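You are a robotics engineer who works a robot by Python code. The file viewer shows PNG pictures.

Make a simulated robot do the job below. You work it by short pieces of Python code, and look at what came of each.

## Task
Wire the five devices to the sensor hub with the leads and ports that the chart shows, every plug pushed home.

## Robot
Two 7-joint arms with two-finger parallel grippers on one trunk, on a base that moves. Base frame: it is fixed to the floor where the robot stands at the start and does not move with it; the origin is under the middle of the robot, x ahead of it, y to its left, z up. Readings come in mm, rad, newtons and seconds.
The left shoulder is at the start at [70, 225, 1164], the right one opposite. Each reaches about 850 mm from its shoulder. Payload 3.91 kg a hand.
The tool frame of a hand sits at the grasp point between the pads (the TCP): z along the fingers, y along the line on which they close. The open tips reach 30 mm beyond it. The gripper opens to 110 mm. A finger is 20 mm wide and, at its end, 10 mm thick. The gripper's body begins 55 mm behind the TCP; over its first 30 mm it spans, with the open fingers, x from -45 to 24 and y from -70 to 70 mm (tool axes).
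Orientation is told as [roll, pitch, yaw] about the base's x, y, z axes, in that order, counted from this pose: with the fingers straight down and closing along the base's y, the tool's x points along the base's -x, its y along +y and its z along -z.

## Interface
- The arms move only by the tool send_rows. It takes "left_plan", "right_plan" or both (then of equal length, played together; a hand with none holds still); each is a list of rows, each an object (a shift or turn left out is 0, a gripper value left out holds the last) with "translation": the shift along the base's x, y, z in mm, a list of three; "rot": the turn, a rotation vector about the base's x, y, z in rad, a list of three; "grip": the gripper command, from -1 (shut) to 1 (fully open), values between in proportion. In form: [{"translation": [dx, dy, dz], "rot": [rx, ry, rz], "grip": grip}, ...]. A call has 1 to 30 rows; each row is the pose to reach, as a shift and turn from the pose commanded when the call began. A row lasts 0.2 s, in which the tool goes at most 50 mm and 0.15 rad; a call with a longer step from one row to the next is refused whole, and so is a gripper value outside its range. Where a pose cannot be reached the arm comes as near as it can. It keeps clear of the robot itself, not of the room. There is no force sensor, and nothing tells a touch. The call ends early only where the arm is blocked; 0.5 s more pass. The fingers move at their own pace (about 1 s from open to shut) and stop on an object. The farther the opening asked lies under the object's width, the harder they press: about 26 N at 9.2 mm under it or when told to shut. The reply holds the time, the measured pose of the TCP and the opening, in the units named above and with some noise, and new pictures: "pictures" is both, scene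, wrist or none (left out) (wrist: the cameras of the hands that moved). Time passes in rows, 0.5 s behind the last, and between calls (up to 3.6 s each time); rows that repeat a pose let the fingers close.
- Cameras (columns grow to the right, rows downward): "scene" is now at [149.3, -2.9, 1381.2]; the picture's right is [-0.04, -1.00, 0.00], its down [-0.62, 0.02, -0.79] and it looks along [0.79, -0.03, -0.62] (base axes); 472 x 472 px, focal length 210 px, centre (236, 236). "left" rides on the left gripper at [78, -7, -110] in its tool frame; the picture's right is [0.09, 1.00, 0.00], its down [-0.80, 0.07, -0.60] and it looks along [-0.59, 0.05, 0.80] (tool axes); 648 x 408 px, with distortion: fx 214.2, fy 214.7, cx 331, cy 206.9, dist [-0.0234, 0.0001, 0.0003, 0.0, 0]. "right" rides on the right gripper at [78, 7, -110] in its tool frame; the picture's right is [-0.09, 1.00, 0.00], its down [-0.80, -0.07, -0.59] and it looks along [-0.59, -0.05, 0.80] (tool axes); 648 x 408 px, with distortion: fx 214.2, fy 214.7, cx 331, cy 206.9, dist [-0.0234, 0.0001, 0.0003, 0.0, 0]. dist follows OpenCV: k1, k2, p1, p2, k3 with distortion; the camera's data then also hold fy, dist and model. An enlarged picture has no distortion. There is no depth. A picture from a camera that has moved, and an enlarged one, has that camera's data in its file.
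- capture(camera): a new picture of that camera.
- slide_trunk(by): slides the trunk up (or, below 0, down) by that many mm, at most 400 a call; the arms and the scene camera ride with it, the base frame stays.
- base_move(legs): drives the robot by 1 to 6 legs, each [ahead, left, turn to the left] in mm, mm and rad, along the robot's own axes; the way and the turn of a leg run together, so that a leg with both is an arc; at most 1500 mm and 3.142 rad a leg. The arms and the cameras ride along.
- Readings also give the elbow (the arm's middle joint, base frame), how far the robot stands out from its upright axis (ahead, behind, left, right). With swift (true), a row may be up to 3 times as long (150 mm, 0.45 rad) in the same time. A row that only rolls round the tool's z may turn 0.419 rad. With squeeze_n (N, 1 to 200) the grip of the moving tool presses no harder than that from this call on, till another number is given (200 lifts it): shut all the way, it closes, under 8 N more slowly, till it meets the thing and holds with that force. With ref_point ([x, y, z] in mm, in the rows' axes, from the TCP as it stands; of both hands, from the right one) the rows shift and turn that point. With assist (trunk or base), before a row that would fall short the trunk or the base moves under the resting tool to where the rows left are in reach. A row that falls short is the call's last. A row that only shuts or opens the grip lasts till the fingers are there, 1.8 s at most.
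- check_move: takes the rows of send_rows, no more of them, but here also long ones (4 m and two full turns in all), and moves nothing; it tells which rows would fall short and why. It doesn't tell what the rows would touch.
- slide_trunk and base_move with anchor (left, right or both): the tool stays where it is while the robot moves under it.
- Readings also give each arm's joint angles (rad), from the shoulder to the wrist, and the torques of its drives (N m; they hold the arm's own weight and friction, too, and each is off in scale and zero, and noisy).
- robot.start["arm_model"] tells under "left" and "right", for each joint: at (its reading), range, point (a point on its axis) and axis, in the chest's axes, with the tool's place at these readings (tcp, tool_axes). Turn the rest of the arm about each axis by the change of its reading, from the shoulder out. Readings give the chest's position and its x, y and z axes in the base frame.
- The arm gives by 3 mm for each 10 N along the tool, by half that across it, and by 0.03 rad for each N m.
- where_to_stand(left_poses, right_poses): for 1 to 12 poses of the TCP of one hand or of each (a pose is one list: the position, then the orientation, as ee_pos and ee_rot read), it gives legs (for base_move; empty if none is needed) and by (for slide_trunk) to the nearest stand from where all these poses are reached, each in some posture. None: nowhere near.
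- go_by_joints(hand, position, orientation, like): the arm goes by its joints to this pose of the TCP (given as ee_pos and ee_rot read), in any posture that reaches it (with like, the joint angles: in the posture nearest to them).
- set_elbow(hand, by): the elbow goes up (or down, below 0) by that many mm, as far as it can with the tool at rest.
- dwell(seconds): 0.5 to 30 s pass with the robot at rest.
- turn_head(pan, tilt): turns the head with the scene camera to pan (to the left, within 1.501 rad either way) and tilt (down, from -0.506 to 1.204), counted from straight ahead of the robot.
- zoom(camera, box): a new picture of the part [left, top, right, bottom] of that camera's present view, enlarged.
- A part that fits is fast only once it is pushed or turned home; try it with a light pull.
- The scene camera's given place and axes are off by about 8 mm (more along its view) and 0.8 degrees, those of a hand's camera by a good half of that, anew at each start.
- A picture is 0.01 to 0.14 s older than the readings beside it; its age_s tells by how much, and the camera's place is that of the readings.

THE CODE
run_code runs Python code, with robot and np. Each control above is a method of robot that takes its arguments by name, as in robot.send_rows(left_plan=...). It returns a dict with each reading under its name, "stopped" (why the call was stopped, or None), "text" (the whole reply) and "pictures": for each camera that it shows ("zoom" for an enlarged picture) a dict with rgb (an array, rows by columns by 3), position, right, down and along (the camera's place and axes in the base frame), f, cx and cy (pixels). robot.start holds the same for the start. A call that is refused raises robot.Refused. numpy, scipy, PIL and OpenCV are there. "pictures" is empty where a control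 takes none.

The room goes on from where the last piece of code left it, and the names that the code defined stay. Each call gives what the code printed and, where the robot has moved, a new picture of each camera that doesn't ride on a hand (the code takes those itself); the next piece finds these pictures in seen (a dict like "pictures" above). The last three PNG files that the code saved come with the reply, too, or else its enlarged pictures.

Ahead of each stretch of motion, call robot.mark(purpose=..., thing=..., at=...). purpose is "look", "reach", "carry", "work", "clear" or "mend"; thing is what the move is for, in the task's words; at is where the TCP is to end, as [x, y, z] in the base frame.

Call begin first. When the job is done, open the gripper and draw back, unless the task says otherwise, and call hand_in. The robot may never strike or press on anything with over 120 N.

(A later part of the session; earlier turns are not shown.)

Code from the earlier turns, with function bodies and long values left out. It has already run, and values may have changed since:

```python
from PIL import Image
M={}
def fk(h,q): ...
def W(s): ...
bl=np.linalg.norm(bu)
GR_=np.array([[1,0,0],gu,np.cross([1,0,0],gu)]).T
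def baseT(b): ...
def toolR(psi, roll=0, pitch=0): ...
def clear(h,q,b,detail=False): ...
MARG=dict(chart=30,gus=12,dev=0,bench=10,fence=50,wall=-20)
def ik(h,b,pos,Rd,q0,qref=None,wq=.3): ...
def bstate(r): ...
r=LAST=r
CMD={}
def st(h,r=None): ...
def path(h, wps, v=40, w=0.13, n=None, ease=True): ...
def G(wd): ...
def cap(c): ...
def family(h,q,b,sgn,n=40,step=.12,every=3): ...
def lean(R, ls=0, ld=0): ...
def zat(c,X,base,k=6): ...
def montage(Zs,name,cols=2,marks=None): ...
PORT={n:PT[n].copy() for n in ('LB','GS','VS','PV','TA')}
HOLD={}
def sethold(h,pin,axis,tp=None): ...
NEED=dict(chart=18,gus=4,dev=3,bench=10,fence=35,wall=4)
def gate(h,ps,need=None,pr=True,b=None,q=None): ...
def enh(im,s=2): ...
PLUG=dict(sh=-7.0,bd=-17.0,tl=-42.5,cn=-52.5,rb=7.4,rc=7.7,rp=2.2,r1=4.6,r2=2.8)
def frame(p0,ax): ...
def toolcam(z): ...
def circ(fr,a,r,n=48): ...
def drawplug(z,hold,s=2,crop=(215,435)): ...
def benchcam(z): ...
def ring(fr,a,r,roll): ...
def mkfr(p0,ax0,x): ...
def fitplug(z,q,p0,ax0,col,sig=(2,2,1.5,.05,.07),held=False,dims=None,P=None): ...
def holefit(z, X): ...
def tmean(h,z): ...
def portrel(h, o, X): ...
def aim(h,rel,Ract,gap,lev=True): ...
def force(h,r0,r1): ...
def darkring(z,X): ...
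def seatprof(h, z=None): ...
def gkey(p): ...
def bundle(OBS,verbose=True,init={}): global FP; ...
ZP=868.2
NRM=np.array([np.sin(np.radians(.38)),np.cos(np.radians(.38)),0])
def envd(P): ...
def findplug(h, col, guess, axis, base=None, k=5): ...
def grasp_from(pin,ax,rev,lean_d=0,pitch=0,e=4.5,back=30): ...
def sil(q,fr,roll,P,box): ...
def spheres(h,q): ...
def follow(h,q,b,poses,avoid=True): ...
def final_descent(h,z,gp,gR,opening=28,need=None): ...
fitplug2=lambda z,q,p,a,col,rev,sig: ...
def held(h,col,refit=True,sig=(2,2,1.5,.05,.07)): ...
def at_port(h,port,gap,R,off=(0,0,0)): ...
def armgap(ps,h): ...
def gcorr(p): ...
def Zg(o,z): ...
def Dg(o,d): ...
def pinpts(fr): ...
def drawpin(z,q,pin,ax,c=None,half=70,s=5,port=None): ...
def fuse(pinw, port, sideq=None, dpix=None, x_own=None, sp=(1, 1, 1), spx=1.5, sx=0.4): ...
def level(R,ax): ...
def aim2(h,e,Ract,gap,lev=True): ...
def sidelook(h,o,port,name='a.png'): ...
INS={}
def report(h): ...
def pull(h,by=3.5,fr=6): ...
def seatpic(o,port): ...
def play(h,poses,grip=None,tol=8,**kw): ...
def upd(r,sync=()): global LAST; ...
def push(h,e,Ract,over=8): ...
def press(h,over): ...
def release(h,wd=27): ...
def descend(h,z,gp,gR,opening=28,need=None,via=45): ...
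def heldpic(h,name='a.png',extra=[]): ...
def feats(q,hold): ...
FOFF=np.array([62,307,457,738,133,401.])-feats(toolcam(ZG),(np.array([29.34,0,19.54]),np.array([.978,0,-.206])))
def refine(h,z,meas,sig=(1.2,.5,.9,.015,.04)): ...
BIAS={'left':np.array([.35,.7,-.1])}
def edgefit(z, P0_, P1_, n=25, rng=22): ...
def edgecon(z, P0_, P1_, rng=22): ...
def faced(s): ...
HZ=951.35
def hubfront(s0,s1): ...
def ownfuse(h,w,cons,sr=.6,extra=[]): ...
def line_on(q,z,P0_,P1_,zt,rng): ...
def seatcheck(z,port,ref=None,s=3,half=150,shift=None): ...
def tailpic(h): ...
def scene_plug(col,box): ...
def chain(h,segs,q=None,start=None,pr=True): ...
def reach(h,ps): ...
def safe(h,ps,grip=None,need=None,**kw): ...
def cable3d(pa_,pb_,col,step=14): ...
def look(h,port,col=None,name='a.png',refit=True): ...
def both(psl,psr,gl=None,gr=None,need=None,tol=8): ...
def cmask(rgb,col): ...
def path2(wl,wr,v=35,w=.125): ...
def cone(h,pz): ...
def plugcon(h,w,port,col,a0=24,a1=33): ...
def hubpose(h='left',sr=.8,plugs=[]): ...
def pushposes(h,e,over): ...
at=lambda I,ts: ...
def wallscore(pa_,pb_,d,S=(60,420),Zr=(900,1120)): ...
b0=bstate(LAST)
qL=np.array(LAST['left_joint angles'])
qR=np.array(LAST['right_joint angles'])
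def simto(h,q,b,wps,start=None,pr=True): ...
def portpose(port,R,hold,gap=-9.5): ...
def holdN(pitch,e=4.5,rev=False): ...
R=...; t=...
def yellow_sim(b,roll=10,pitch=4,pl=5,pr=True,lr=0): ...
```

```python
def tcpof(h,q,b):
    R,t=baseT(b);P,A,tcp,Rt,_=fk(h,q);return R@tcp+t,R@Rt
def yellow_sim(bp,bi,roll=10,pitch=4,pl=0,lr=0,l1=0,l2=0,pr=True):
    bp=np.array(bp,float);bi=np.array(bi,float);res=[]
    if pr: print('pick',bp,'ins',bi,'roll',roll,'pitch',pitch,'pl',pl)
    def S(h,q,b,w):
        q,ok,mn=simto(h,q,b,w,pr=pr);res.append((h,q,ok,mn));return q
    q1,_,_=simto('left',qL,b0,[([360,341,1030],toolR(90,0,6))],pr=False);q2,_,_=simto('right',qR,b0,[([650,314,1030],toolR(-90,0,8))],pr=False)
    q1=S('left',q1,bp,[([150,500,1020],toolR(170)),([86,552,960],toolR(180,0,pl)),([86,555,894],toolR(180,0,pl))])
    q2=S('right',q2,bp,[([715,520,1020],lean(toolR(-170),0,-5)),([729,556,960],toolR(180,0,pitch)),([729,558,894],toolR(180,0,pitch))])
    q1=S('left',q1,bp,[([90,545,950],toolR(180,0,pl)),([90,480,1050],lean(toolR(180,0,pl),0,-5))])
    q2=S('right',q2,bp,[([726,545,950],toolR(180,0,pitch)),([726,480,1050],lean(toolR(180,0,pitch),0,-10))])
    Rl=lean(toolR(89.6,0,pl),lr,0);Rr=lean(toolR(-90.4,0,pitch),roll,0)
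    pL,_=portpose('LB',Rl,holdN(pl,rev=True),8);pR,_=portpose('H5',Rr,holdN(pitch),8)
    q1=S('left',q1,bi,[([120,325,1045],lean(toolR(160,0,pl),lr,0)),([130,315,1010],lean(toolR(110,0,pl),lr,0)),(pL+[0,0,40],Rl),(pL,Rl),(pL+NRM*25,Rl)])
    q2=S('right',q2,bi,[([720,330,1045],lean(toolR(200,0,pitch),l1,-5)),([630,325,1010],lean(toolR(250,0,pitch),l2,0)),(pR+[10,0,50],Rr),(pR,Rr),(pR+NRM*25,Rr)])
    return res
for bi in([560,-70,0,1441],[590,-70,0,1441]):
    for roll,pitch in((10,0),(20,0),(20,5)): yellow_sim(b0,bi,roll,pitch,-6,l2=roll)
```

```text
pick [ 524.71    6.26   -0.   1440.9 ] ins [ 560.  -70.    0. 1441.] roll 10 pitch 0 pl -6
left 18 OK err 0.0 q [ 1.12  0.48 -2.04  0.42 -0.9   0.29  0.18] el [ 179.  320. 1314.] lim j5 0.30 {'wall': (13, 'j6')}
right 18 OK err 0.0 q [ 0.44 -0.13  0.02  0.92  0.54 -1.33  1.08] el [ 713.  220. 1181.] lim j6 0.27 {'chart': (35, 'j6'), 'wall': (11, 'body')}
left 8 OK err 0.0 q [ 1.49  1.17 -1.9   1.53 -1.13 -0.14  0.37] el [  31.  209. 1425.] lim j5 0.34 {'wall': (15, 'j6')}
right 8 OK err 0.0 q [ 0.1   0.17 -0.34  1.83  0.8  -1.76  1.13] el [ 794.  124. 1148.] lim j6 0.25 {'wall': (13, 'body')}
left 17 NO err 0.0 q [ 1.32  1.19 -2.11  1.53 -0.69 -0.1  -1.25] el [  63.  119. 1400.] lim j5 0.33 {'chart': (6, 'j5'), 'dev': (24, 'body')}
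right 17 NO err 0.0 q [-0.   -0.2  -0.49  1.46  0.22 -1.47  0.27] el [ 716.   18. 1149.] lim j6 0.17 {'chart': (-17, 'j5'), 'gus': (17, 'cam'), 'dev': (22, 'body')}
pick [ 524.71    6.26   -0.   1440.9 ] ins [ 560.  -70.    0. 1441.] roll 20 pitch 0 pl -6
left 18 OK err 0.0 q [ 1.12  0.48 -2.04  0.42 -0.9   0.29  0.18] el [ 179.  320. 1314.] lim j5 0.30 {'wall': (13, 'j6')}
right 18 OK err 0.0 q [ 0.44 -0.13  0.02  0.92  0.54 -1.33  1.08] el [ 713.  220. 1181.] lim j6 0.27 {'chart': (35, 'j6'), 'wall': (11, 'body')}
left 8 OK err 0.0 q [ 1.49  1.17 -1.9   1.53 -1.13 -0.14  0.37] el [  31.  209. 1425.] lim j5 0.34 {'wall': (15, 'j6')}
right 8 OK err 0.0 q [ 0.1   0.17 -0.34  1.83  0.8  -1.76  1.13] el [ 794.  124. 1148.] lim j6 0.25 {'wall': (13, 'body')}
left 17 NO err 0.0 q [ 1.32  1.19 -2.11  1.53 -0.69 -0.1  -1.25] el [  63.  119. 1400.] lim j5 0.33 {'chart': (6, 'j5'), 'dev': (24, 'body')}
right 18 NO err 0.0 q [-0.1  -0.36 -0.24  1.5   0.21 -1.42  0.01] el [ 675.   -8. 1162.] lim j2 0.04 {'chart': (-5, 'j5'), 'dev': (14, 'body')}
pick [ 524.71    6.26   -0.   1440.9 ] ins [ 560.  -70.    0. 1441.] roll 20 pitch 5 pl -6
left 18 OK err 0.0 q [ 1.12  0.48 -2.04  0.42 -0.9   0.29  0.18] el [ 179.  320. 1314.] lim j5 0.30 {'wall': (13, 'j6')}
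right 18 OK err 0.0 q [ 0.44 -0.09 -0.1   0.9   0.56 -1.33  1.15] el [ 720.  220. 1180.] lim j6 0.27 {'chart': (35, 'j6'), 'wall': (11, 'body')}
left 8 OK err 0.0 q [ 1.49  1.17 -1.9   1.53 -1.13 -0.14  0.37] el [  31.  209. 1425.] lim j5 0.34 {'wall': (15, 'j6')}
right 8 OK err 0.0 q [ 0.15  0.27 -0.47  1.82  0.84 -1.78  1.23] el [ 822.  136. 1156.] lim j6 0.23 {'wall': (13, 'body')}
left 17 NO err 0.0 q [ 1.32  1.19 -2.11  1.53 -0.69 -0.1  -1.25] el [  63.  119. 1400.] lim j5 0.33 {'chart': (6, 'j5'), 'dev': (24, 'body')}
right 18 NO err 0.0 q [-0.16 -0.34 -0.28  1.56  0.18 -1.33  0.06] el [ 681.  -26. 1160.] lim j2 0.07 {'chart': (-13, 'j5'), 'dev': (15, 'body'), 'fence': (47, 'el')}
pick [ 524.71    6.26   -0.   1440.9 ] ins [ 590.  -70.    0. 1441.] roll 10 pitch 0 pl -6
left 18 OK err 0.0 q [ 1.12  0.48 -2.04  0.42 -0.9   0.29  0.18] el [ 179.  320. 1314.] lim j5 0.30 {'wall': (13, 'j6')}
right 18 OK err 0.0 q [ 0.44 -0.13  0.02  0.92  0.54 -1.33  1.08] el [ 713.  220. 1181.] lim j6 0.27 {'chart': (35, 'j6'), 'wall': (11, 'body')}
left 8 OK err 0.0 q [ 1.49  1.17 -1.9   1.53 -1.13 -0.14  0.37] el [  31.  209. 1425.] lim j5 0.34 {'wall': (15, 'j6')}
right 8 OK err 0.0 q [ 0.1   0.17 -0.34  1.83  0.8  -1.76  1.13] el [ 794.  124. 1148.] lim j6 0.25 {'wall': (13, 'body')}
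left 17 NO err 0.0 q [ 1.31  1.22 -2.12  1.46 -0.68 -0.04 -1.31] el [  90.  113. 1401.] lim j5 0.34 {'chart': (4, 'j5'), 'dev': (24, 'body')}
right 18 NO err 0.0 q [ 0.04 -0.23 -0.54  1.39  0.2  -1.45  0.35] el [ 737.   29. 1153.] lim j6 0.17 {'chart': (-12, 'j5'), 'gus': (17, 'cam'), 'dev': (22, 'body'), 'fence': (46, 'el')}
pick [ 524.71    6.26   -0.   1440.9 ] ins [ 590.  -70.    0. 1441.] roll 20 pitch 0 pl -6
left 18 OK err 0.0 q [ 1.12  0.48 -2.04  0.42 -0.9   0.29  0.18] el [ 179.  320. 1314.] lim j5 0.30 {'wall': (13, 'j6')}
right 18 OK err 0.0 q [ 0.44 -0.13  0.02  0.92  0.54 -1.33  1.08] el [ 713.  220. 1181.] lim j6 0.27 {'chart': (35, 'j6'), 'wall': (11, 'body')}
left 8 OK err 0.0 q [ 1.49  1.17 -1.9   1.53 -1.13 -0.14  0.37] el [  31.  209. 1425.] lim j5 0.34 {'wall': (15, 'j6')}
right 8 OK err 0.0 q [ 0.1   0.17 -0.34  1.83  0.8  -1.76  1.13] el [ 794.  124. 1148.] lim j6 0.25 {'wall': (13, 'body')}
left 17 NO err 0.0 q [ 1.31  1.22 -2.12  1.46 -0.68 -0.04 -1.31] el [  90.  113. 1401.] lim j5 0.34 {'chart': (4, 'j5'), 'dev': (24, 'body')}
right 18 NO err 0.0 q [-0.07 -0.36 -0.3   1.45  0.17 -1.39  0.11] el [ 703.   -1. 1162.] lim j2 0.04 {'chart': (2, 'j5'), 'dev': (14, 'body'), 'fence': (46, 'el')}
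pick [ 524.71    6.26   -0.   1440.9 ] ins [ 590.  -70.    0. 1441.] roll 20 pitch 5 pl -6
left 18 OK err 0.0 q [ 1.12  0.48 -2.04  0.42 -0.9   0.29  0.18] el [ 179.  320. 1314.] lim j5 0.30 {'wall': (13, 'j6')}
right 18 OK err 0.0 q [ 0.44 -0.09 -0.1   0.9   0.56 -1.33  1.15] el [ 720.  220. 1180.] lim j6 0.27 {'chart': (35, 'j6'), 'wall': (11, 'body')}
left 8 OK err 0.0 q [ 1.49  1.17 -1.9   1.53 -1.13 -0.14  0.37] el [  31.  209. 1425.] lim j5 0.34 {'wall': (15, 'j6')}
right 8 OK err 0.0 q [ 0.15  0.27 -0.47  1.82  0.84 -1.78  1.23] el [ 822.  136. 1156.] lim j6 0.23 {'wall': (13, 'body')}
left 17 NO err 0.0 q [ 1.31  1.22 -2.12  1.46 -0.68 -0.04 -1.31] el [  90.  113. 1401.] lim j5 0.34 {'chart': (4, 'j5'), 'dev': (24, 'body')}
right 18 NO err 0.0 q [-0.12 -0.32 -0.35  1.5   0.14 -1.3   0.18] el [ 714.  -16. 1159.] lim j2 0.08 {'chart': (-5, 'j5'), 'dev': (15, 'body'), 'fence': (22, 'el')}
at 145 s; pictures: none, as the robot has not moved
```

```python
def famrange(h,b,p,Rr,q0,lim=.18,ch=28,fe=50):
    b=np.array(b,float);q,e,c=ik(h,b,p,Rr,q0);R,t=baseT(b);F=family(h,q,b,-1,14,.1,0)[::-1]+[q]+family(h,q,b,1,22,.1,0);out=[]
    for q_ in F:
        cl=clear(h,q_,b,True);l=np.minimum(q_-M[h]['rng'][:,0],M[h]['rng'][:,1]-q_).min()
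        if l>lim and cl['chart'][0]>=ch and cl['fence'][0]>=fe: out.append((q_,(R@fk(h,q_)[0][3]+t).round(),cl['chart'][0]))
    return out
for port in('H5','H2'):
  for bs,bd in((524.7,6),(524.7,45),(560,6),(595,6),(595,45),(560,-50)):
    for roll,pitch in((0,0),(10,0),(20,0),(10,-6)):
        Rr=lean(toolR(-90.4,0,pitch),roll,0);p,_=portpose(port,Rr,holdN(pitch),4)
        o=famrange('right',[bs,bd,0,1441],p,Rr,np.array([0.2,.1,-.9,1.6,-.8,-1.4,1.8]))
        print(port,(bs,bd),roll,pitch,len(o),*( (o[0][1],o[0][0],'..',o[-1][1],o[-1][0]) if o else ()))
```

```text
H5 (524.7, 6) 0 0 10 [ 759.   60. 1141.] [-0.11  0.07 -0.63  1.71 -0.55 -1.58  1.2 ] .. [ 737.   85. 1141.] [-0.03 -0.01 -0.53  1.6  -1.23 -1.59  1.76]
H5 (524.7, 6) 10 0 25 [ 742.   15. 1147.] [-0.26  0.   -0.47  1.78 -0.41 -1.46  0.87] .. [ 851.  301. 1271.] [ 0.93  0.41 -1.71  1.71 -1.03 -0.56  2.7 ]
H5 (524.7, 6) 20 0 25 [ 700.   -8. 1157.] [-0.35 -0.15 -0.2   1.79 -0.72 -1.37  0.85] .. [ 878.  315. 1312.] [ 1.1   0.5  -1.98  1.79 -0.66 -0.38  2.65]
H5 (524.7, 6) 10 -6 10 [ 695.   54. 1147.] [-0.14 -0.17 -0.22  1.6  -1.24 -1.57  1.45] .. [ 705.   23. 1149.] [-0.24 -0.13 -0.34  1.71 -0.57 -1.57  0.88]
H5 (524.7, 45) 0 0 12 [ 752.   99. 1141.] [-0.11  0.04 -0.59  1.69 -1.22 -1.59  1.82] .. [ 783.   79. 1145.] [-0.17  0.16 -0.74  1.8  -0.38 -1.57  1.15]
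H5 (524.7, 45) 10 0 31 [ 766.   29. 1154.] [-0.35  0.09 -0.56  1.87 -0.3  -1.43  0.86] .. [ 848.  350. 1282.] [ 0.99  0.4  -1.86  1.81 -0.97 -0.58  2.82]
H5 (524.7, 45) 20 0 21 [ 725.    1. 1164.] [-0.45 -0.06 -0.28  1.87 -0.71 -1.31  0.92] .. [ 872.  360. 1320.] [ 1.15  0.48 -2.11  1.88 -0.58 -0.45  2.72]
H5 (524.7, 45) 10 -6 13 [ 711.   61. 1148.] [-0.25 -0.11 -0.29  1.71 -1.22 -1.55  1.48] .. [ 727.   27. 1155.] [-0.36 -0.05 -0.45  1.82 -0.32 -1.54  0.73]
H5 (560, 6) 0 0 13 [ 783.   76. 1141.] [-0.05  0.04 -0.76  1.64 -0.32 -1.58  1.09] .. [ 759.  107. 1144.] [ 0.05 -0.05 -0.62  1.5  -1.22 -1.58  1.85]
H5 (560, 6) 10 0 30 [ 772.   30. 1144.] [-0.21 -0.01 -0.6   1.72 -0.22 -1.46  0.81] .. [ 847.  323. 1283.] [ 1.02  0.27 -1.82  1.64 -1.01 -0.5   2.81]
H5 (560, 6) 20 0 22 [ 741.    2. 1153.] [-0.32 -0.12 -0.34  1.74 -0.57 -1.35  0.85] .. [ 874.  335. 1318.] [ 1.16  0.36 -2.04  1.73 -0.65 -0.37  2.76]
H5 (560, 6) 10 -6 16 [ 734.   80. 1145.] [-0.05 -0.15 -0.36  1.51 -1.28 -1.52  1.63] .. [ 740.   32. 1147.] [-0.21 -0.12 -0.51  1.67 -0.18 -1.56  0.66]
H5 (595, 6) 0 0 15 [ 799.   93. 1142.] [ 0.01 -0.02 -0.85  1.56 -0.21 -1.58  1.07] .. [ 778.  133. 1149.] [ 0.14 -0.1  -0.72  1.39 -1.24 -1.55  1.97]
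H5 (595, 6) 10 0 36 [ 795.   47. 1143.] [-0.15 -0.04 -0.71  1.65 -0.08 -1.45  0.77] .. [ 851.  320. 1270.] [ 0.97  0.17 -1.76  1.54 -1.05 -0.53  2.81]
H5 (595, 6) 20 0 21 [ 771.   11. 1152.] [-0.28 -0.13 -0.47  1.69 -0.35 -1.34  0.76] .. [ 877.  339. 1310.] [ 1.13  0.25 -2.01  1.66 -0.69 -0.37  2.81]
H5 (595, 6) 10 -6 21 [ 766.   48. 1147.] [-0.15 -0.14 -0.61  1.59 -0.07 -1.54  0.65] .. [ 851.  291. 1235.] [ 0.8   0.17 -1.5   1.43 -1.22 -0.56  2.64]
H5 (595, 45) 0 0 18 [ 818.  116. 1141.] [-0.04  0.05 -0.98  1.64  0.   -1.58  0.98] .. [ 786.  148. 1145.] [ 0.06 -0.07 -0.77  1.48 -1.27 -1.57  2.05]
H5 (595, 45) 10 0 33 [ 818.   70. 1144.] [-0.2   0.04 -0.79  1.73 -0.13 -1.44  0.91] .. [ 858.  339. 1246.] [ 0.86  0.19 -1.7   1.62 -1.1  -0.66  2.82]
H5 (595, 45) 20 0 18 [ 786.   18. 1159.] [-0.39 -0.08 -0.55  1.78 -0.19 -1.31  0.67] .. [ 878.  150. 1148.] [ 0.07  0.24 -0.86  1.7  -1.   -1.05  1.9 ]
H5 (595, 45) 10 -6 21 [ 783.  121. 1143.] [-0.04 -0.09 -0.56  1.52 -1.28 -1.46  1.84] .. [ 783.   61. 1148.] [-0.23 -0.08 -0.73  1.68  0.18 -1.52  0.52]
H5 (560, -50) 0 0 13 [ 756.   60. 1145.] [ 0.08 -0.06 -0.62  1.47 -0.61 -1.57  1.23] .. [ 791.  277. 1287.] [ 1.04  0.09 -1.74  1.33 -1.23 -0.46  2.79]
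H5 (560, -50) 10 0 30 [ 747.   17. 1143.] [-0.07 -0.1  -0.48  1.57 -0.39 -1.47  0.87] .. [ 834.  282. 1304.] [ 1.1   0.23 -1.84  1.49 -0.97 -0.35  2.74]
H5 (560, -50) 20 0 36 [ 715.  -11. 1151.] [-0.17 -0.22 -0.25  1.6  -0.52 -1.39  0.73] .. [ 877.  267. 1299.] [ 1.06  0.37 -1.84  1.57 -0.77 -0.3   2.6 ]
H5 (560, -50) 10 -6 17 [ 720.   24. 1148.] [-0.05 -0.2  -0.38  1.5  -0.36 -1.57  0.75] .. [ 834.  245. 1249.] [ 0.85  0.23 -1.45  1.35 -1.22 -0.47  2.5 ]
H2 (524.7, 6) 0 0 0
H2 (524.7, 6) 10 0 15 [ 726.  180. 1161.] [ 0.32 -0.02 -0.96  1.35 -1.16 -1.19  2.12] .. [ 733.  316. 1263.] [ 0.94  0.01 -1.72  1.38 -1.08 -0.53  2.8 ]
H2 (524.7, 6) 20 0 22 [ 743.  118. 1144.] [ 0.09  0.02 -0.77  1.5  -0.9  -1.15  1.68] .. [ 767.  334. 1290.] [ 1.06  0.12 -1.92  1.52 -0.76 -0.39  2.8 ]
H2 (524.7, 6) 10 -6 8 [ 731.  270. 1213.] [ 0.69  0.   -1.34  1.25 -1.27 -0.71  2.53] .. [ 724.  324. 1275.] [ 0.99 -0.02 -1.75  1.3  -1.1  -0.36  2.8 ]
H2 (524.7, 45) 0 0 0
H2 (524.7, 45) 10 0 16 [ 731.  168. 1146.] [ 0.14 -0.01 -0.92  1.49 -1.01 -1.32  1.94] .. [ 742.  328. 1231.] [ 0.79  0.04 -1.62  1.45 -1.14 -0.71  2.78]
H2 (524.7, 45) 20 0 22 [ 754.  123. 1141.] [-0.02  0.06 -0.81  1.61 -0.78 -1.19  1.6 ] .. [ 775.  359. 1269.] [ 0.98  0.15 -1.88  1.6  -0.79 -0.51  2.8 ]
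H2 (524.7, 45) 10 -6 7 [ 703.  170. 1150.] [ 0.14 -0.11 -0.77  1.37 -1.25 -1.34  2.02] .. [ 734.  344. 1248.] [ 0.88  0.01 -1.68  1.4  -1.15 -0.51  2.81]
H2 (560, 6) 0 0 0
H2 (560, 6) 10 0 16 [ 732.  174. 1162.] [ 0.3  -0.12 -0.95  1.26 -1.01 -1.25  1.97] .. [ 733.  309. 1260.] [ 0.92 -0.11 -1.7   1.24 -1.09 -0.54  2.78]
H2 (560, 6) 20 0 22 [ 751.  118. 1146.] [ 0.1  -0.07 -0.8   1.42 -0.75 -1.18  1.56] .. [ 772.  326. 1277.] [ 1.01  0.02 -1.85  1.41 -0.81 -0.41  2.78]
H2 (560, 6) 10 -6 19 [ 710.  172. 1167.] [ 0.29 -0.21 -0.8   1.15 -1.14 -1.28  1.95] .. [ 723.  319. 1277.] [ 0.99 -0.14 -1.76  1.17 -1.1  -0.33  2.8 ]
H2 (595, 6) 0 0 0
H2 (595, 6) 10 0 14 [ 741.  179. 1171.] [ 0.33 -0.21 -0.98  1.15 -0.89 -1.24  1.89] .. [ 737.  286. 1244.] [ 0.82 -0.21 -1.57  1.08 -1.12 -0.64  2.65]
H2 (595, 6) 20 0 23 [ 761.  125. 1151.] [ 0.12 -0.15 -0.84  1.32 -0.62 -1.18  1.48] .. [ 770.  325. 1282.] [ 1.02 -0.11 -1.88  1.29 -0.81 -0.37  2.82]
H2 (595, 6) 10 -6 0
H2 (595, 45) 0 0 0
H2 (595, 45) 10 0 21 [ 751.  165. 1153.] [ 0.14 -0.18 -0.99  1.32 -0.57 -1.36  1.58] .. [ 737.  330. 1250.] [ 0.85 -0.22 -1.7   1.19 -1.1  -0.61  2.82]
H2 (595, 45) 20 0 23 [ 771.  130. 1145.] [ 0.01 -0.11 -0.9   1.43 -0.46 -1.22  1.37] .. [ 780.  347. 1256.] [ 0.91 -0.07 -1.81  1.37 -0.85 -0.51  2.79]
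H2 (595, 45) 10 -6 9 [ 737.  255. 1189.] [ 0.48 -0.22 -1.15  1.09 -1.21 -1.01  2.34] .. [ 735.  322. 1242.] [ 0.8  -0.22 -1.59  1.1  -1.17 -0.56  2.71]
H2 (560, -50) 0 0 0
H2 (560, -50) 10 0 2 [ 717.  270. 1290.] [ 1.04 -0.16 -1.78  1.08 -1.03 -0.33  2.74] .. [ 714.  274. 1299.] [ 1.08 -0.17 -1.84  1.09 -1.01 -0.29  2.78]
H2 (560, -50) 20 0 21 [ 744.  126. 1163.] [ 0.32 -0.09 -0.81  1.22 -0.92 -1.05  1.73] .. [ 755.  286. 1307.] [ 1.13 -0.04 -1.94  1.26 -0.76 -0.21  2.79]
H2 (560, -50) 10 -6 12 [ 712.  220. 1231.] [ 0.73 -0.19 -1.21  0.89 -1.22 -0.72  2.3 ] .. [ 702.  275. 1307.] [ 1.1  -0.22 -1.87  0.98 -1.04 -0.11  2.76]
at 145 s; pictures: none, as the robot has not moved
```

```python
print(PLUG, BIAS, FOFF)
def jpath(h,q0,q1,b,n=14,pr=True):
    mn={};T=[]
    for u in np.linspace(0,1,n):
        q=q0+(q1-q0)*u;T.append(tcpof(h,q,b))
        for k,v in clear(h,q,b,True).items():
            if k not in mn or v[0]<mn[k][0]: mn[k]=v
    if pr: print('jpath',{k:v for k,v in mn.items() if v[0]<NEED[k]+40},[t[0].round().tolist() for t in T[::3]])
    return mn,T
pl,pitch,roll=-2,0,10
b=b0
q1,_,_=simto('left',qL,b0,[([360,341,1030],toolR(90,0,6)),([150,500,1020],toolR(170)),([88,550,960],toolR(180,0,pl)),([88,553,894],toolR(180,0,pl))])
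q2,_,_=simto('right',qR,b0,[([650,314,1030],toolR(-90,0,8)),([715,520,1020],lean(toolR(-170),0,-5)),([729,556,960],toolR(180,0,pitch)),([729,559,894],toolR(180,0,pitch))])
q1,_,_=simto('left',q1,b,[([90,545,950],toolR(180,0,pl)),([90,480,1050],lean(toolR(180,0,pl),0,-5))])
q2,_,_=simto('right',q2,b,[([726,545,950],toolR(180,0,pitch)),([726,480,1050],lean(toolR(180,0,pitch),0,-10))])
qa,qb=q1,q2
for dl,dr,ldl,ldr,lsr in((290,350,-5,-10,0),(290,350,0,-10,5),(300,340,0,-5,5),(300,340,0,0,8)):
    print(dl,dr,ldl,ldr,lsr)
    q1,_,_=simto('left',qa,b,[([90,350,1045],lean(toolR(180,0,pl),-3,ldl)),([110,dl,1020],lean(toolR(130,0,pl),-8,ldl))])
    q2,_,_=simto('right',qb,b,[([724,385,1045],lean(toolR(180,0,pitch),lsr,ldr)),([670,dr,1020],lean(toolR(225,0,pitch),lsr,ldr))])
    Rr=lean(toolR(-90.4,0,pitch),roll,0);pR,_=portpose('H5',Rr,holdN(pitch),8)
    for qs in([-0.05,.2,-.75,1.8,-.75,-1.35,1.55],[0.2,.3,-1.0,1.8,-.95,-1.15,2.]):
        qh,e,c=ik('right',b,pR+[0,0,55],Rr,np.array(qs),qref=np.array(qs),wq=3);R,t=baseT(b);print(' qh',qh,'e%.1f'%e,(R@fk('right',qh)[0][3]+t).round());jpath('right',q2,qh,b)
        simto('right',qh,b,[(pR,Rr),(pR+NRM*25,Rr)])
    Rl=lean(toolR(89.6,0,pl),-5,0);pL,_=portpose('LB',Rl,holdN(pl,rev=True),8)
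    simto('left',q1,b,[(pL+[0,-5,50],Rl),(pL,Rl),(pL+NRM*25,Rl)])
```

```text
{'sh': -7.3, 'bd': -18, 'tl': -42.5, 'cn': -52.3, 'rb': 7.27, 'rc': 7.7, 'rp': 2.65, 'r1': 5.07, 'r2': 2.9} {'left': array([ 0.35,  0.7 , -0.1 ])} [1.62 1.72 3.8  4.38 3.02 1.22]
left 21 OK err 0.0 q [ 1.11  0.49 -2.04  0.4  -0.88  0.37  0.16] el [ 176.  318. 1313.] lim j5 0.30 {'wall': (15, 'j6')}
right 20 OK err 0.0 q [ 0.44 -0.13  0.02  0.91  0.54 -1.32  1.08] el [ 713.  221. 1181.] lim j6 0.27 {'chart': (36, 'j6'), 'wall': (10, 'body')}
left 8 OK err 0.0 q [ 1.47  1.2  -1.87  1.51 -1.11 -0.07  0.32] el [  28.  203. 1423.] lim j5 0.36 {'wall': (17, 'j6')}
right 8 OK err 0.0 q [ 0.1   0.17 -0.34  1.83  0.8  -1.76  1.13] el [ 794.  124. 1148.] lim j6 0.25 {'wall': (12, 'body')}
290 350 -5 -10 0
left 13 OK err 0.0 q [ 1.33  1.76 -1.99  2.05 -0.83 -0.15 -0.69] el [   2.   37. 1443.] lim j5 0.36 {'chart': (32, 'j6')}
right 12 OK err 0.0 q [-0.28  0.32 -0.54  2.16  0.6  -1.61  0.8 ] el [ 836.   13. 1160.] lim j6 0.25 {}
 qh [-0.28 -0.19 -0.27  1.87 -1.09 -1.66  1.3 ] e1.2 [ 687.   14. 1154.]
jpath {'chart': (22, 'cam'), 'gus': (16, 'cam')} [[670.0, 350.0, 1020.0], [635.0, 353.0, 1009.0], [600.0, 348.0, 1000.0], [566.0, 337.0, 993.0], [534.0, 320.0, 990.0]]
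right 5 OK err 0.0 q [-0.11 -0.01 -0.4   1.66 -1.01 -1.44  1.4 ] el [ 740.   62. 1141.] lim j2 0.24 {'chart': (26, 'cam'), 'gus': (14, 'cam'), 'dev': (22, 'body')}
 qh [ 0.74  0.43 -1.36  1.82 -1.38 -0.7   2.75] e0.8 [ 857.  269. 1238.]
jpath {'chart': (18, 'j5'), 'gus': (-10, 'cam')} [[670.0, 350.0, 1020.0], [573.0, 416.0, 1053.0], [476.0, 416.0, 1070.0], [435.0, 368.0, 1046.0], [486.0, 321.0, 1000.0]]
right 5 OK err 0.0 q [ 0.71  0.41 -1.39  1.62 -1.17 -0.69  2.5 ] el [ 851.  262. 1229.] lim j5 0.13 {'chart': (25, 'cam'), 'gus': (14, 'cam'), 'dev': (22, 'body')}
left 10 OK err 0.0 q [ 1.22  1.34 -2.05  1.73 -0.7  -0.12 -1.25] el [  12.  154. 1404.] lim j4 0.47 {'chart': (31, 'j6'), 'dev': (20, 'body')}
290 350 0 -10 5
left 13 OK err 0.0 q [ 1.36  1.7  -1.98  2.   -0.94 -0.11 -0.64] el [   0.   56. 1438.] lim j5 0.34 {'chart': (37, 'j6')}
right 12 OK err 0.0 q [-0.37  0.16 -0.4   2.17  0.6  -1.58  0.61] el [ 789.  -14. 1157.] lim j6 0.25 {}
 qh [-0.28 -0.19 -0.27  1.87 -1.09 -1.66  1.3 ] e1.2 [ 687.   14. 1154.]
jpath {'chart': (22, 'cam'), 'gus': (16, 'cam')} [[670.0, 350.0, 1020.0], [632.0, 353.0, 1009.0], [596.0, 348.0, 1000.0], [562.0, 336.0, 994.0], [533.0, 320.0, 990.0]]
right 5 OK err 0.0 q [-0.11 -0.01 -0.4   1.66 -1.01 -1.44  1.4 ] el [ 740.   62. 1141.] lim j2 0.24 {'chart': (26, 'cam'), 'gus': (14, 'cam'), 'dev': (22, 'body')}
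 qh [ 0.74  0.43 -1.36  1.82 -1.38 -0.7   2.75] e0.8 [ 857.  269. 1238.]
jpath {'chart': (13, 'j6'), 'gus': (-9, 'cam')} [[670.0, 350.0, 1020.0], [562.0, 426.0, 1069.0], [454.0, 423.0, 1095.0], [412.0, 367.0, 1066.0], [479.0, 320.0, 1004.0]]
right 5 OK err 0.0 q [ 0.71  0.41 -1.39  1.62 -1.17 -0.69  2.5 ] el [ 851.  262. 1229.] lim j5 0.13 {'chart': (25, 'cam'), 'gus': (14, 'cam'), 'dev': (22, 'body')}
left 10 OK err 0.0 q [ 1.24  1.34 -2.07  1.73 -0.7  -0.12 -1.25] el [  12.  155. 1404.] lim j3 0.48 {'chart': (36, 'j6'), 'dev': (20, 'body')}
300 340 0 -5 5
left 13 OK err 0.0 q [ 1.37  1.67 -1.98  1.98 -0.95 -0.1  -0.63] el [  -0.   65. 1436.] lim j5 0.34 {'chart': (41, 'j6')}
right 12 OK err 0.0 q [-0.34  0.17 -0.39  2.16  0.57 -1.68  0.65] el [ 792.   -7. 1155.] lim j6 0.17 {}
 qh [-0.28 -0.19 -0.27  1.87 -1.09 -1.66  1.3 ] e1.2 [ 687.   14. 1154.]
jpath {'chart': (22, 'cam'), 'gus': (16, 'cam')} [[670.0, 340.0, 1020.0], [637.0, 345.0, 1009.0], [603.0, 343.0, 1000.0], [568.0, 334.0, 993.0], [535.0, 320.0, 990.0]]
right 5 OK err 0.0 q [-0.11 -0.01 -0.4   1.66 -1.01 -1.44  1.4 ] el [ 740.   62. 1141.] lim j2 0.24 {'chart': (26, 'cam'), 'gus': (14, 'cam'), 'dev': (22, 'body')}
 qh [ 0.74  0.43 -1.36  1.82 -1.38 -0.7   2.75] e0.8 [ 857.  269. 1238.]
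jpath {'chart': (16, 'j6'), 'gus': (-8, 'cam')} [[670.0, 340.0, 1020.0], [571.0, 421.0, 1063.0], [466.0, 425.0, 1090.0], [420.0, 373.0, 1063.0], [480.0, 322.0, 1004.0]]
right 5 OK err 0.0 q [ 0.71  0.41 -1.39  1.62 -1.17 -0.69  2.5 ] el [ 851.  262. 1229.] lim j5 0.13 {'chart': (25, 'cam'), 'gus': (14, 'cam'), 'dev': (22, 'body')}
left 10 OK err 0.0 q [ 1.24  1.34 -2.08  1.73 -0.7  -0.12 -1.25] el [  12.  155. 1405.] lim j3 0.48 {'chart': (37, 'j5'), 'dev': (20, 'body')}
300 340 0 0 8
left 13 OK err 0.0 q [ 1.37  1.67 -1.98  1.98 -0.95 -0.1  -0.63] el [  -0.   65. 1436.] lim j5 0.34 {'chart': (41, 'j6')}
right 12 OK err 0.0 q [-0.32  0.07 -0.31  2.12  0.52 -1.78  0.59] el [ 765.   -1. 1151.] lim j6 0.06 {}
 qh [-0.28 -0.19 -0.27  1.87 -1.09 -1.66  1.3 ] e1.2 [ 687.   14. 1154.]
jpath {'chart': (22, 'cam'), 'gus': (16, 'cam')} [[670.0, 340.0, 1020.0], [641.0, 345.0, 1009.0], [607.0, 344.0, 1000.0], [571.0, 336.0, 994.0], [535.0, 320.0, 990.0]]
right 5 OK err 0.0 q [-0.11 -0.01 -0.4   1.66 -1.01 -1.44  1.4 ] el [ 740.   62. 1141.] lim j2 0.24 {'chart': (26, 'cam'), 'gus': (14, 'cam'), 'dev': (22, 'body')}
 qh [ 0.74  0.43 -1.36  1.82 -1.38 -0.7   2.75] e0.8 [ 857.  269. 1238.]
jpath {'chart': (20, 'j6'), 'gus': (-7, 'cam')} [[670.0, 340.0, 1020.0], [576.0, 430.0, 1068.0], [468.0, 440.0, 1100.0], [417.0, 384.0, 1073.0], [478.0, 325.0, 1007.0]]
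right 5 OK err 0.0 q [ 0.71  0.41 -1.39  1.62 -1.17 -0.69  2.5 ] el [ 851.  262. 1229.] lim j5 0.13 {'chart': (25, 'cam'), 'gus': (14, 'cam'), 'dev': (22, 'body')}
left 10 OK err 0.0 q [ 1.24  1.34 -2.08  1.73 -0.7  -0.12 -1.25] el [  12.  155. 1405.] lim j3 0.48 {'chart': (37, 'j5'), 'dev': (20, 'body')}
at 145 s; pictures: none, as the robot has not moved
```

```python
IL,IR=INS['left'],INS['right']
def upposes(I,ks,dx=(0,0,0)): return [(I['seat']-I['R'][:,2]*k+np.array(dx)*max(0,(k-60)/45),I['R']) for k in ks]
ks=(0,0,0,0,10,34,64,90,105)
psl=upposes(IL,ks,(-6,6,0));psr=upposes(IR,ks,(10,10,0))
gr=[None]+[G(27)]*8
robot.mark(purpose='clear',thing='orange lead (VACUUM SWITCH to HUB 1)',at=[float(x) for x in W(psr[-1][0])])
r=both(psl,psr,gr,gr,need=dict(dev=-2));st('left');st('right')
l=cap('left');r_=cap('right')
Image.fromarray(np.vstack([l['rgb'],r_['rgb']])).resize((972,1224),Image.LANCZOS).save('b.png')
zs=[zat('right',PORT['VS']-15*NRM,r_,5),zat('right',PORT['H5']-15*NRM,r_,3),zat('right',PORT['H1']-15*NRM,r_,4),zat('left',PORT['H1']-15*NRM,l,4)];montage(zs,'a.png')
```

```text
gate left 9 OK {'dev': (30, 'body')} qend [ 1.51  0.77 -2.01  2.01 -1.19 -0.13 -0.37] limit j5 0.28
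gate right 9 OK {'chart': (41, 'j6'), 'dev': (11, 'body')} qend [-0.36  0.32 -0.48  2.25  0.26 -1.68  0.31] limit j4 0.26
left off 2.9 dq [-0.    0.01 -0.01  0.03  0.   -0.03  0.03]
right off 1.1 dq [-0.02  0.01  0.    0.01 -0.    0.01  0.  ]
left tcp [ 352.9  350.7 1038.6] psi/lean s/lean d [89.6  0.2  5.8] w 26.4 q [ 1.51  0.78 -2.02  2.04 -1.19 -0.16 -0.34] el [ 103.  308. 1420.] b [ 524.7     5.69   -0.   1442.  ] {}
right tcp [ 660.1  322.5 1037.2] psi/lean s/lean d [-89.9   0.1  -7.8] w 27.8 q [-0.38  0.33 -0.48  2.27  0.26 -1.67  0.31] el [ 835.  -14. 1168.] b [ 524.7     5.69   -0.   1442.  ] {'chart': (41, 'j6')}
at 147 s; pictures: scene, b.png, a.png
```

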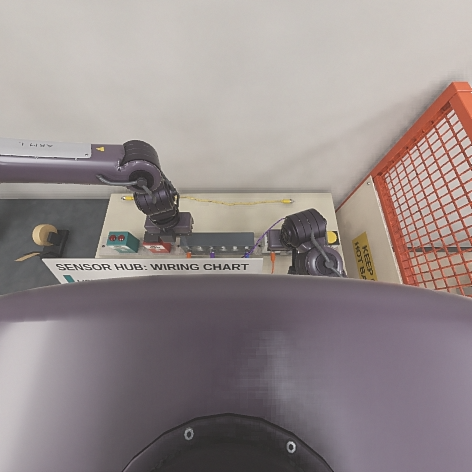

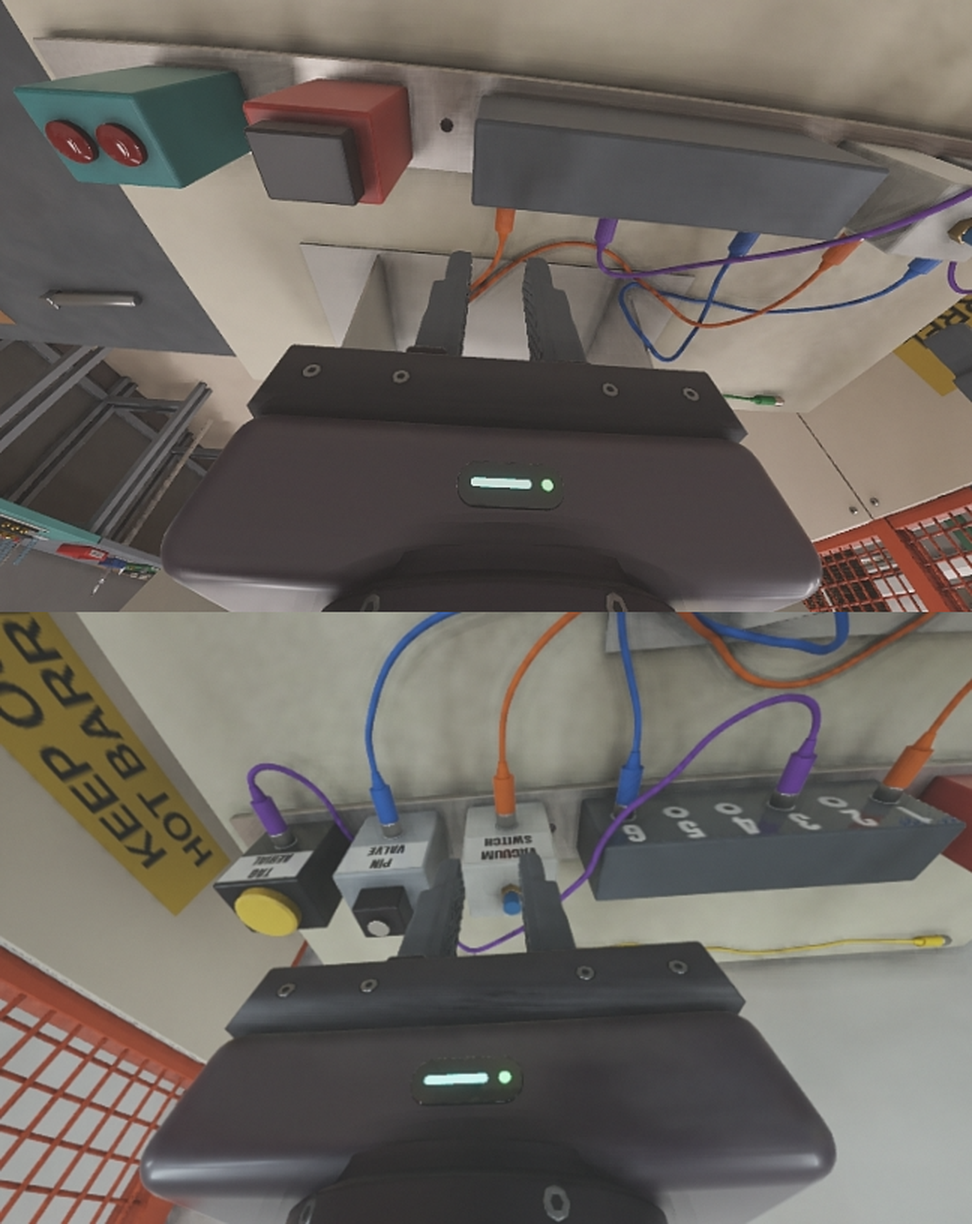

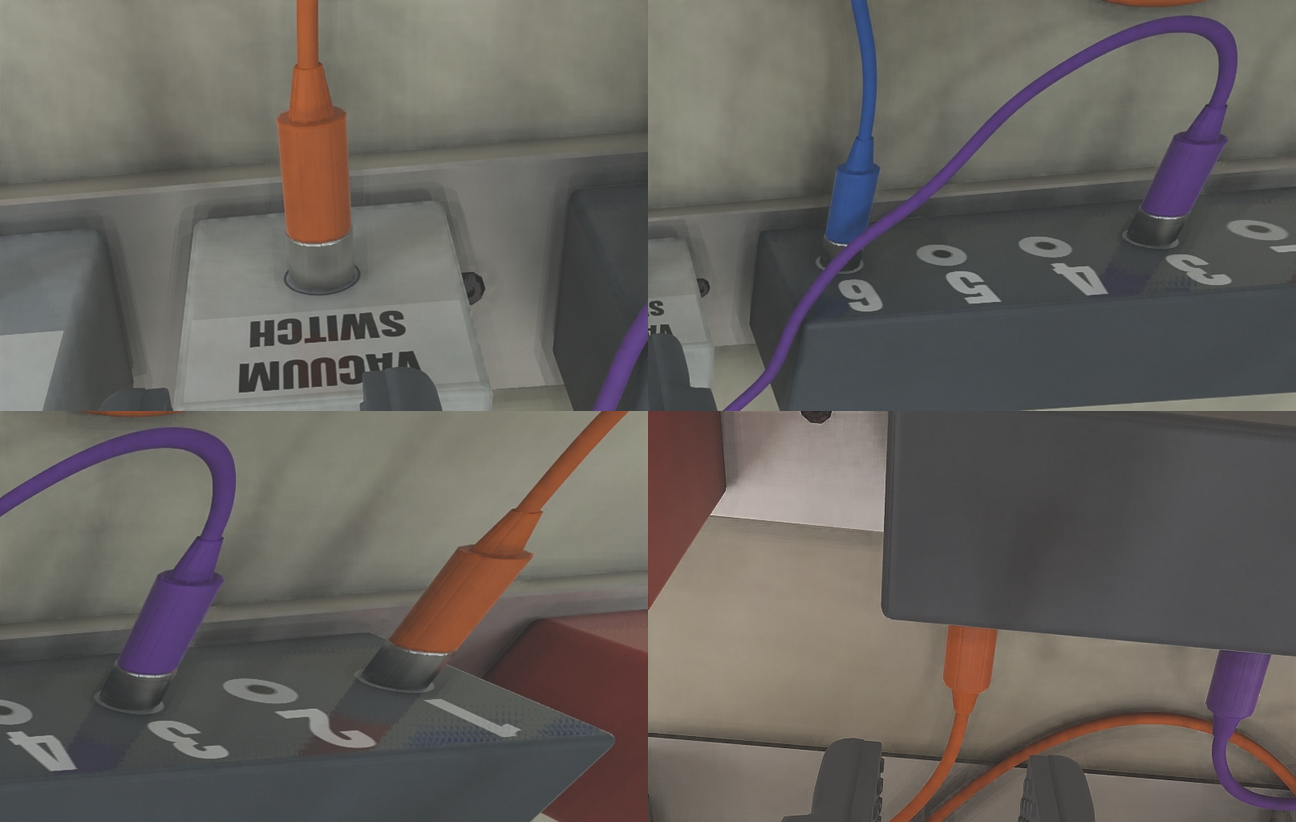

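```python
CAL1=dict(w=l,LB=zat('left',[131,378,962],l,5),GS=zat('left',[250,378,962],l,4),hubL=zat('left',[345,378,951],l,5),hubR=zat('left',[570,378,951],l,5))
pkC=montage([CAL1[k] for k in('LB','GS','hubL','hubR')],'a.png',marks=[[99,356,962],[161,356,962],[99,404,962],[161,404,962],[218,355,962],[281,355,962],[218,403,962],[281,403,962],[335.2,354.7,HZ],[584.1,353,HZ]])
cL,aL,zL_=scene_plug('yellow',[110,186,140,216]);cR,aR,zR_=scene_plug('yellow',[272,186,302,216]);print(cL,aL,cR,aR)
montage([zL_,zR_],'b.png')
```

```text
[ 87.41 589.48 868.2 ] [ 1.   -0.06  0.  ] [727.44 569.95 868.2 ] [ 1.   -0.01  0.  ]
at 147 s; pictures: a.png, b.png
```

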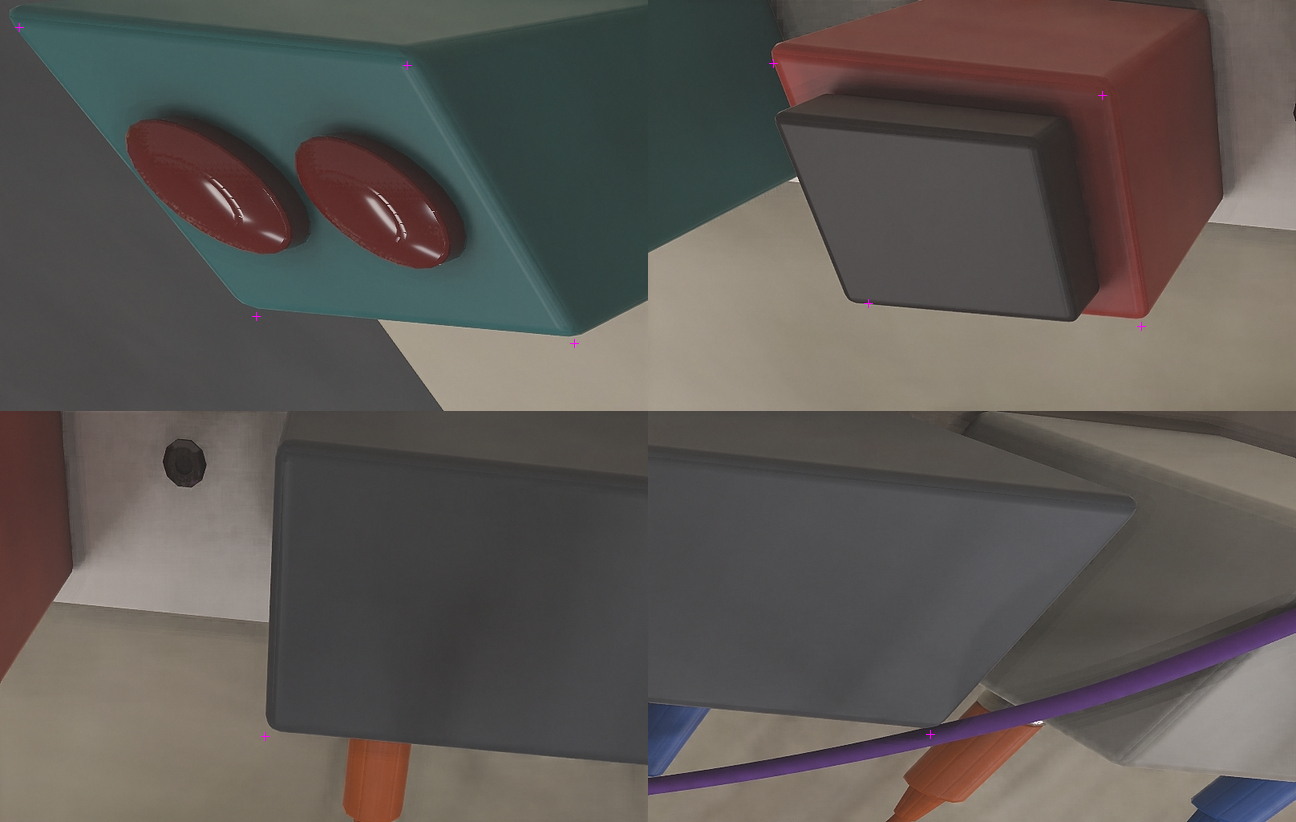

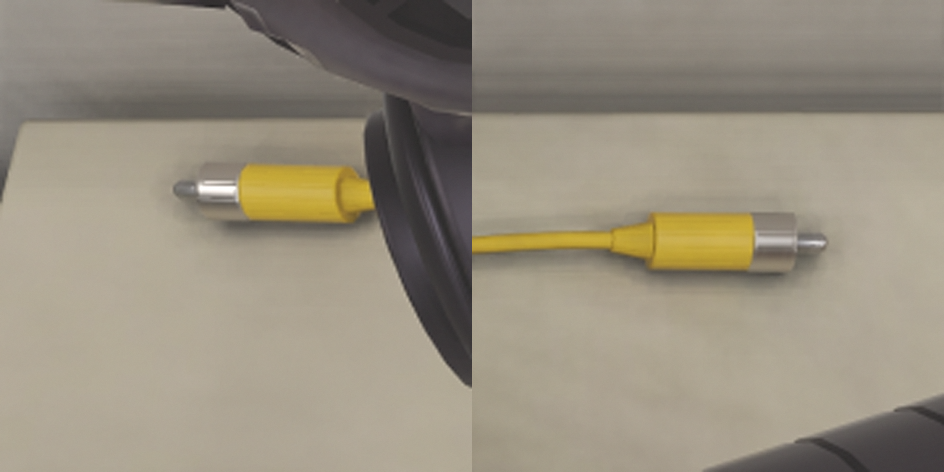

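```python
pl=-2
wl=[([250,420,1040],lean(toolR(130),0,2)),([120,515,1020],toolR(172,0,pl)),([88,546,975],toolR(180,0,pl))]
wr=[([700,410,1045],lean(toolR(-128),0,-10)),([724,515,1020],lean(toolR(-171),0,-5)),([729,552,975],toolR(180))]
psl,psr=path2(wl,wr,v=36,w=.13);n=len(psl)
gl=list(np.linspace(G(27),G(102),n-4))+[G(102)]*4;grr=list(np.linspace(G(27),G(44),4))+[G(44)]*(n-4)
robot.mark(purpose='reach',thing='yellow lead (both plugs)',at=[float(x) for x in W([88,553,894])])
r=both(psl,psr,gl,grr);st('left');st('right')
l=cap('left');r_=cap('right')
pinL,axL=findplug('left','yellow',[57,592,ZP],[-1,.05,0],l);import shutil;shutil.copy('a.png','b.png')
pinR,axR=findplug('right','yellow',[758,570,ZP],[1,0,0],r_)
```

```text
Traceback (most recent call last):
  File "code39", line 8, in gate
    for k,v in clear(h,q_,b,True).items():
               ~~~~~^^^^^^^^^^^^^
  File "code12", line 27, in clear
    R,t=baseT(b);C,Rr,N=spheres(h,q);P=C@R.T+t;o=envd(P)
                                                 ~~~~^^^
  File "code56", line 8, in envd
    o['gus']=np.minimum(sdbox(Q,[232,0,0],[238,gl,70]),sdbox(Q,[493,0,0],[499,gl,70]))
                        ~~~~~^^^^^^^^^^^^^^^^^^^^^^^^^
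  File "code12", line 5, in sdbox
    c=(np.array(lo)+hi)/2;e=(np.array(hi)-lo)/2;q=np.abs(P-c)-e
       ~~~~~~~~~~~~^~~
ValueError: setting an array element with a sequence. The requested array has an inhomogeneous shape after 1 dimensions. The detected shape was (3,) + inhomogeneous part.
at 147 s; pictures: none, as the robot has not moved
```

```python
import linecache
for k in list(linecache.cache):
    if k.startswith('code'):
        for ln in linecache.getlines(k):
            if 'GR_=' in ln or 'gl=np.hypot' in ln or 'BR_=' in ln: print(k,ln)
print(GR_,bl)
```

```text
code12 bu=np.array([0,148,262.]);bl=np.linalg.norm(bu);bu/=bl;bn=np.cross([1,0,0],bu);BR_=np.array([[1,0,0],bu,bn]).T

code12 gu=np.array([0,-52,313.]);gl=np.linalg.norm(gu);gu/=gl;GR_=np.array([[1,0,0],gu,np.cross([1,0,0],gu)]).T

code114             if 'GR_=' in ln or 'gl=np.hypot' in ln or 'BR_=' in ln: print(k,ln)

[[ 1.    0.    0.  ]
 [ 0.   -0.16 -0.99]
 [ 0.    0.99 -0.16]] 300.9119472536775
at 147 s; pictures: none, as the robot has not moved
```

```python
gl=np.linalg.norm([0,-52,313.])
gripL=list(np.linspace(G(27),G(102),n-4))+[G(102)]*4;gripR=list(np.linspace(G(27),G(44),4))+[G(44)]*(n-4)
robot.mark(purpose='reach',thing='yellow lead (both plugs)',at=[float(x) for x in W([88,553,894])])
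r=both(psl,psr,gripL,gripR);st('left');st('right')
l=cap('left');r_=cap('right')
pinL,axL=findplug('left','yellow',[57,592,ZP],[-1,.05,0],l);import shutil;shutil.copy('a.png','b.png')
pinR,axR=findplug('right','yellow',[758,570,ZP],[1,0,0],r_)
```

```text
gate left 16 OK {'wall': (22, 'j6')} qend [ 1.33  0.77 -1.96  0.89 -1.03  0.16  0.21] limit j5 0.28
gate right 16 OK {'chart': (49, 'j6'), 'wall': (17, 'body')} qend [ 0.38 -0.03 -0.16  1.22  0.65 -1.62  1.08] limit j4 0.27
left off 2.2 dq [-0.02  0.06  0.06  0.09 -0.01 -0.07  0.01]
right off 1.4 dq [-0.02  0.01 -0.01  0.04  0.02 -0.01 -0.02]
left tcp [ 87.7 543.9 974.4] psi/lean s/lean d [-179.8    1.9   -0.1] w 101.8 q [ 1.31  0.83 -1.9   0.98 -1.04  0.09  0.22] el [  91.  292. 1382.] b [ 524.7     5.69   -0.   1444.  ] {'wall': (35, 'body')}
right tcp [728.5 552.7 976.1] psi/lean s/lean d [-179.8   -0.     0.2] w 43.4 q [ 0.36 -0.03 -0.16  1.26  0.67 -1.62  1.06] el [ 737.  201. 1169.] b [ 524.7     5.69   -0.   1444.  ] {'wall': (23, 'body')}
plug [ 54.49 593.46 868.21] [-1.    0.04 -0.  ] az 177.8 cost 14
plug [759.49 570.14 868.25] [ 1.   -0.03 -0.  ] az -1.8 cost 11
at 152 s; pictures: scene, b.png, a.png
```

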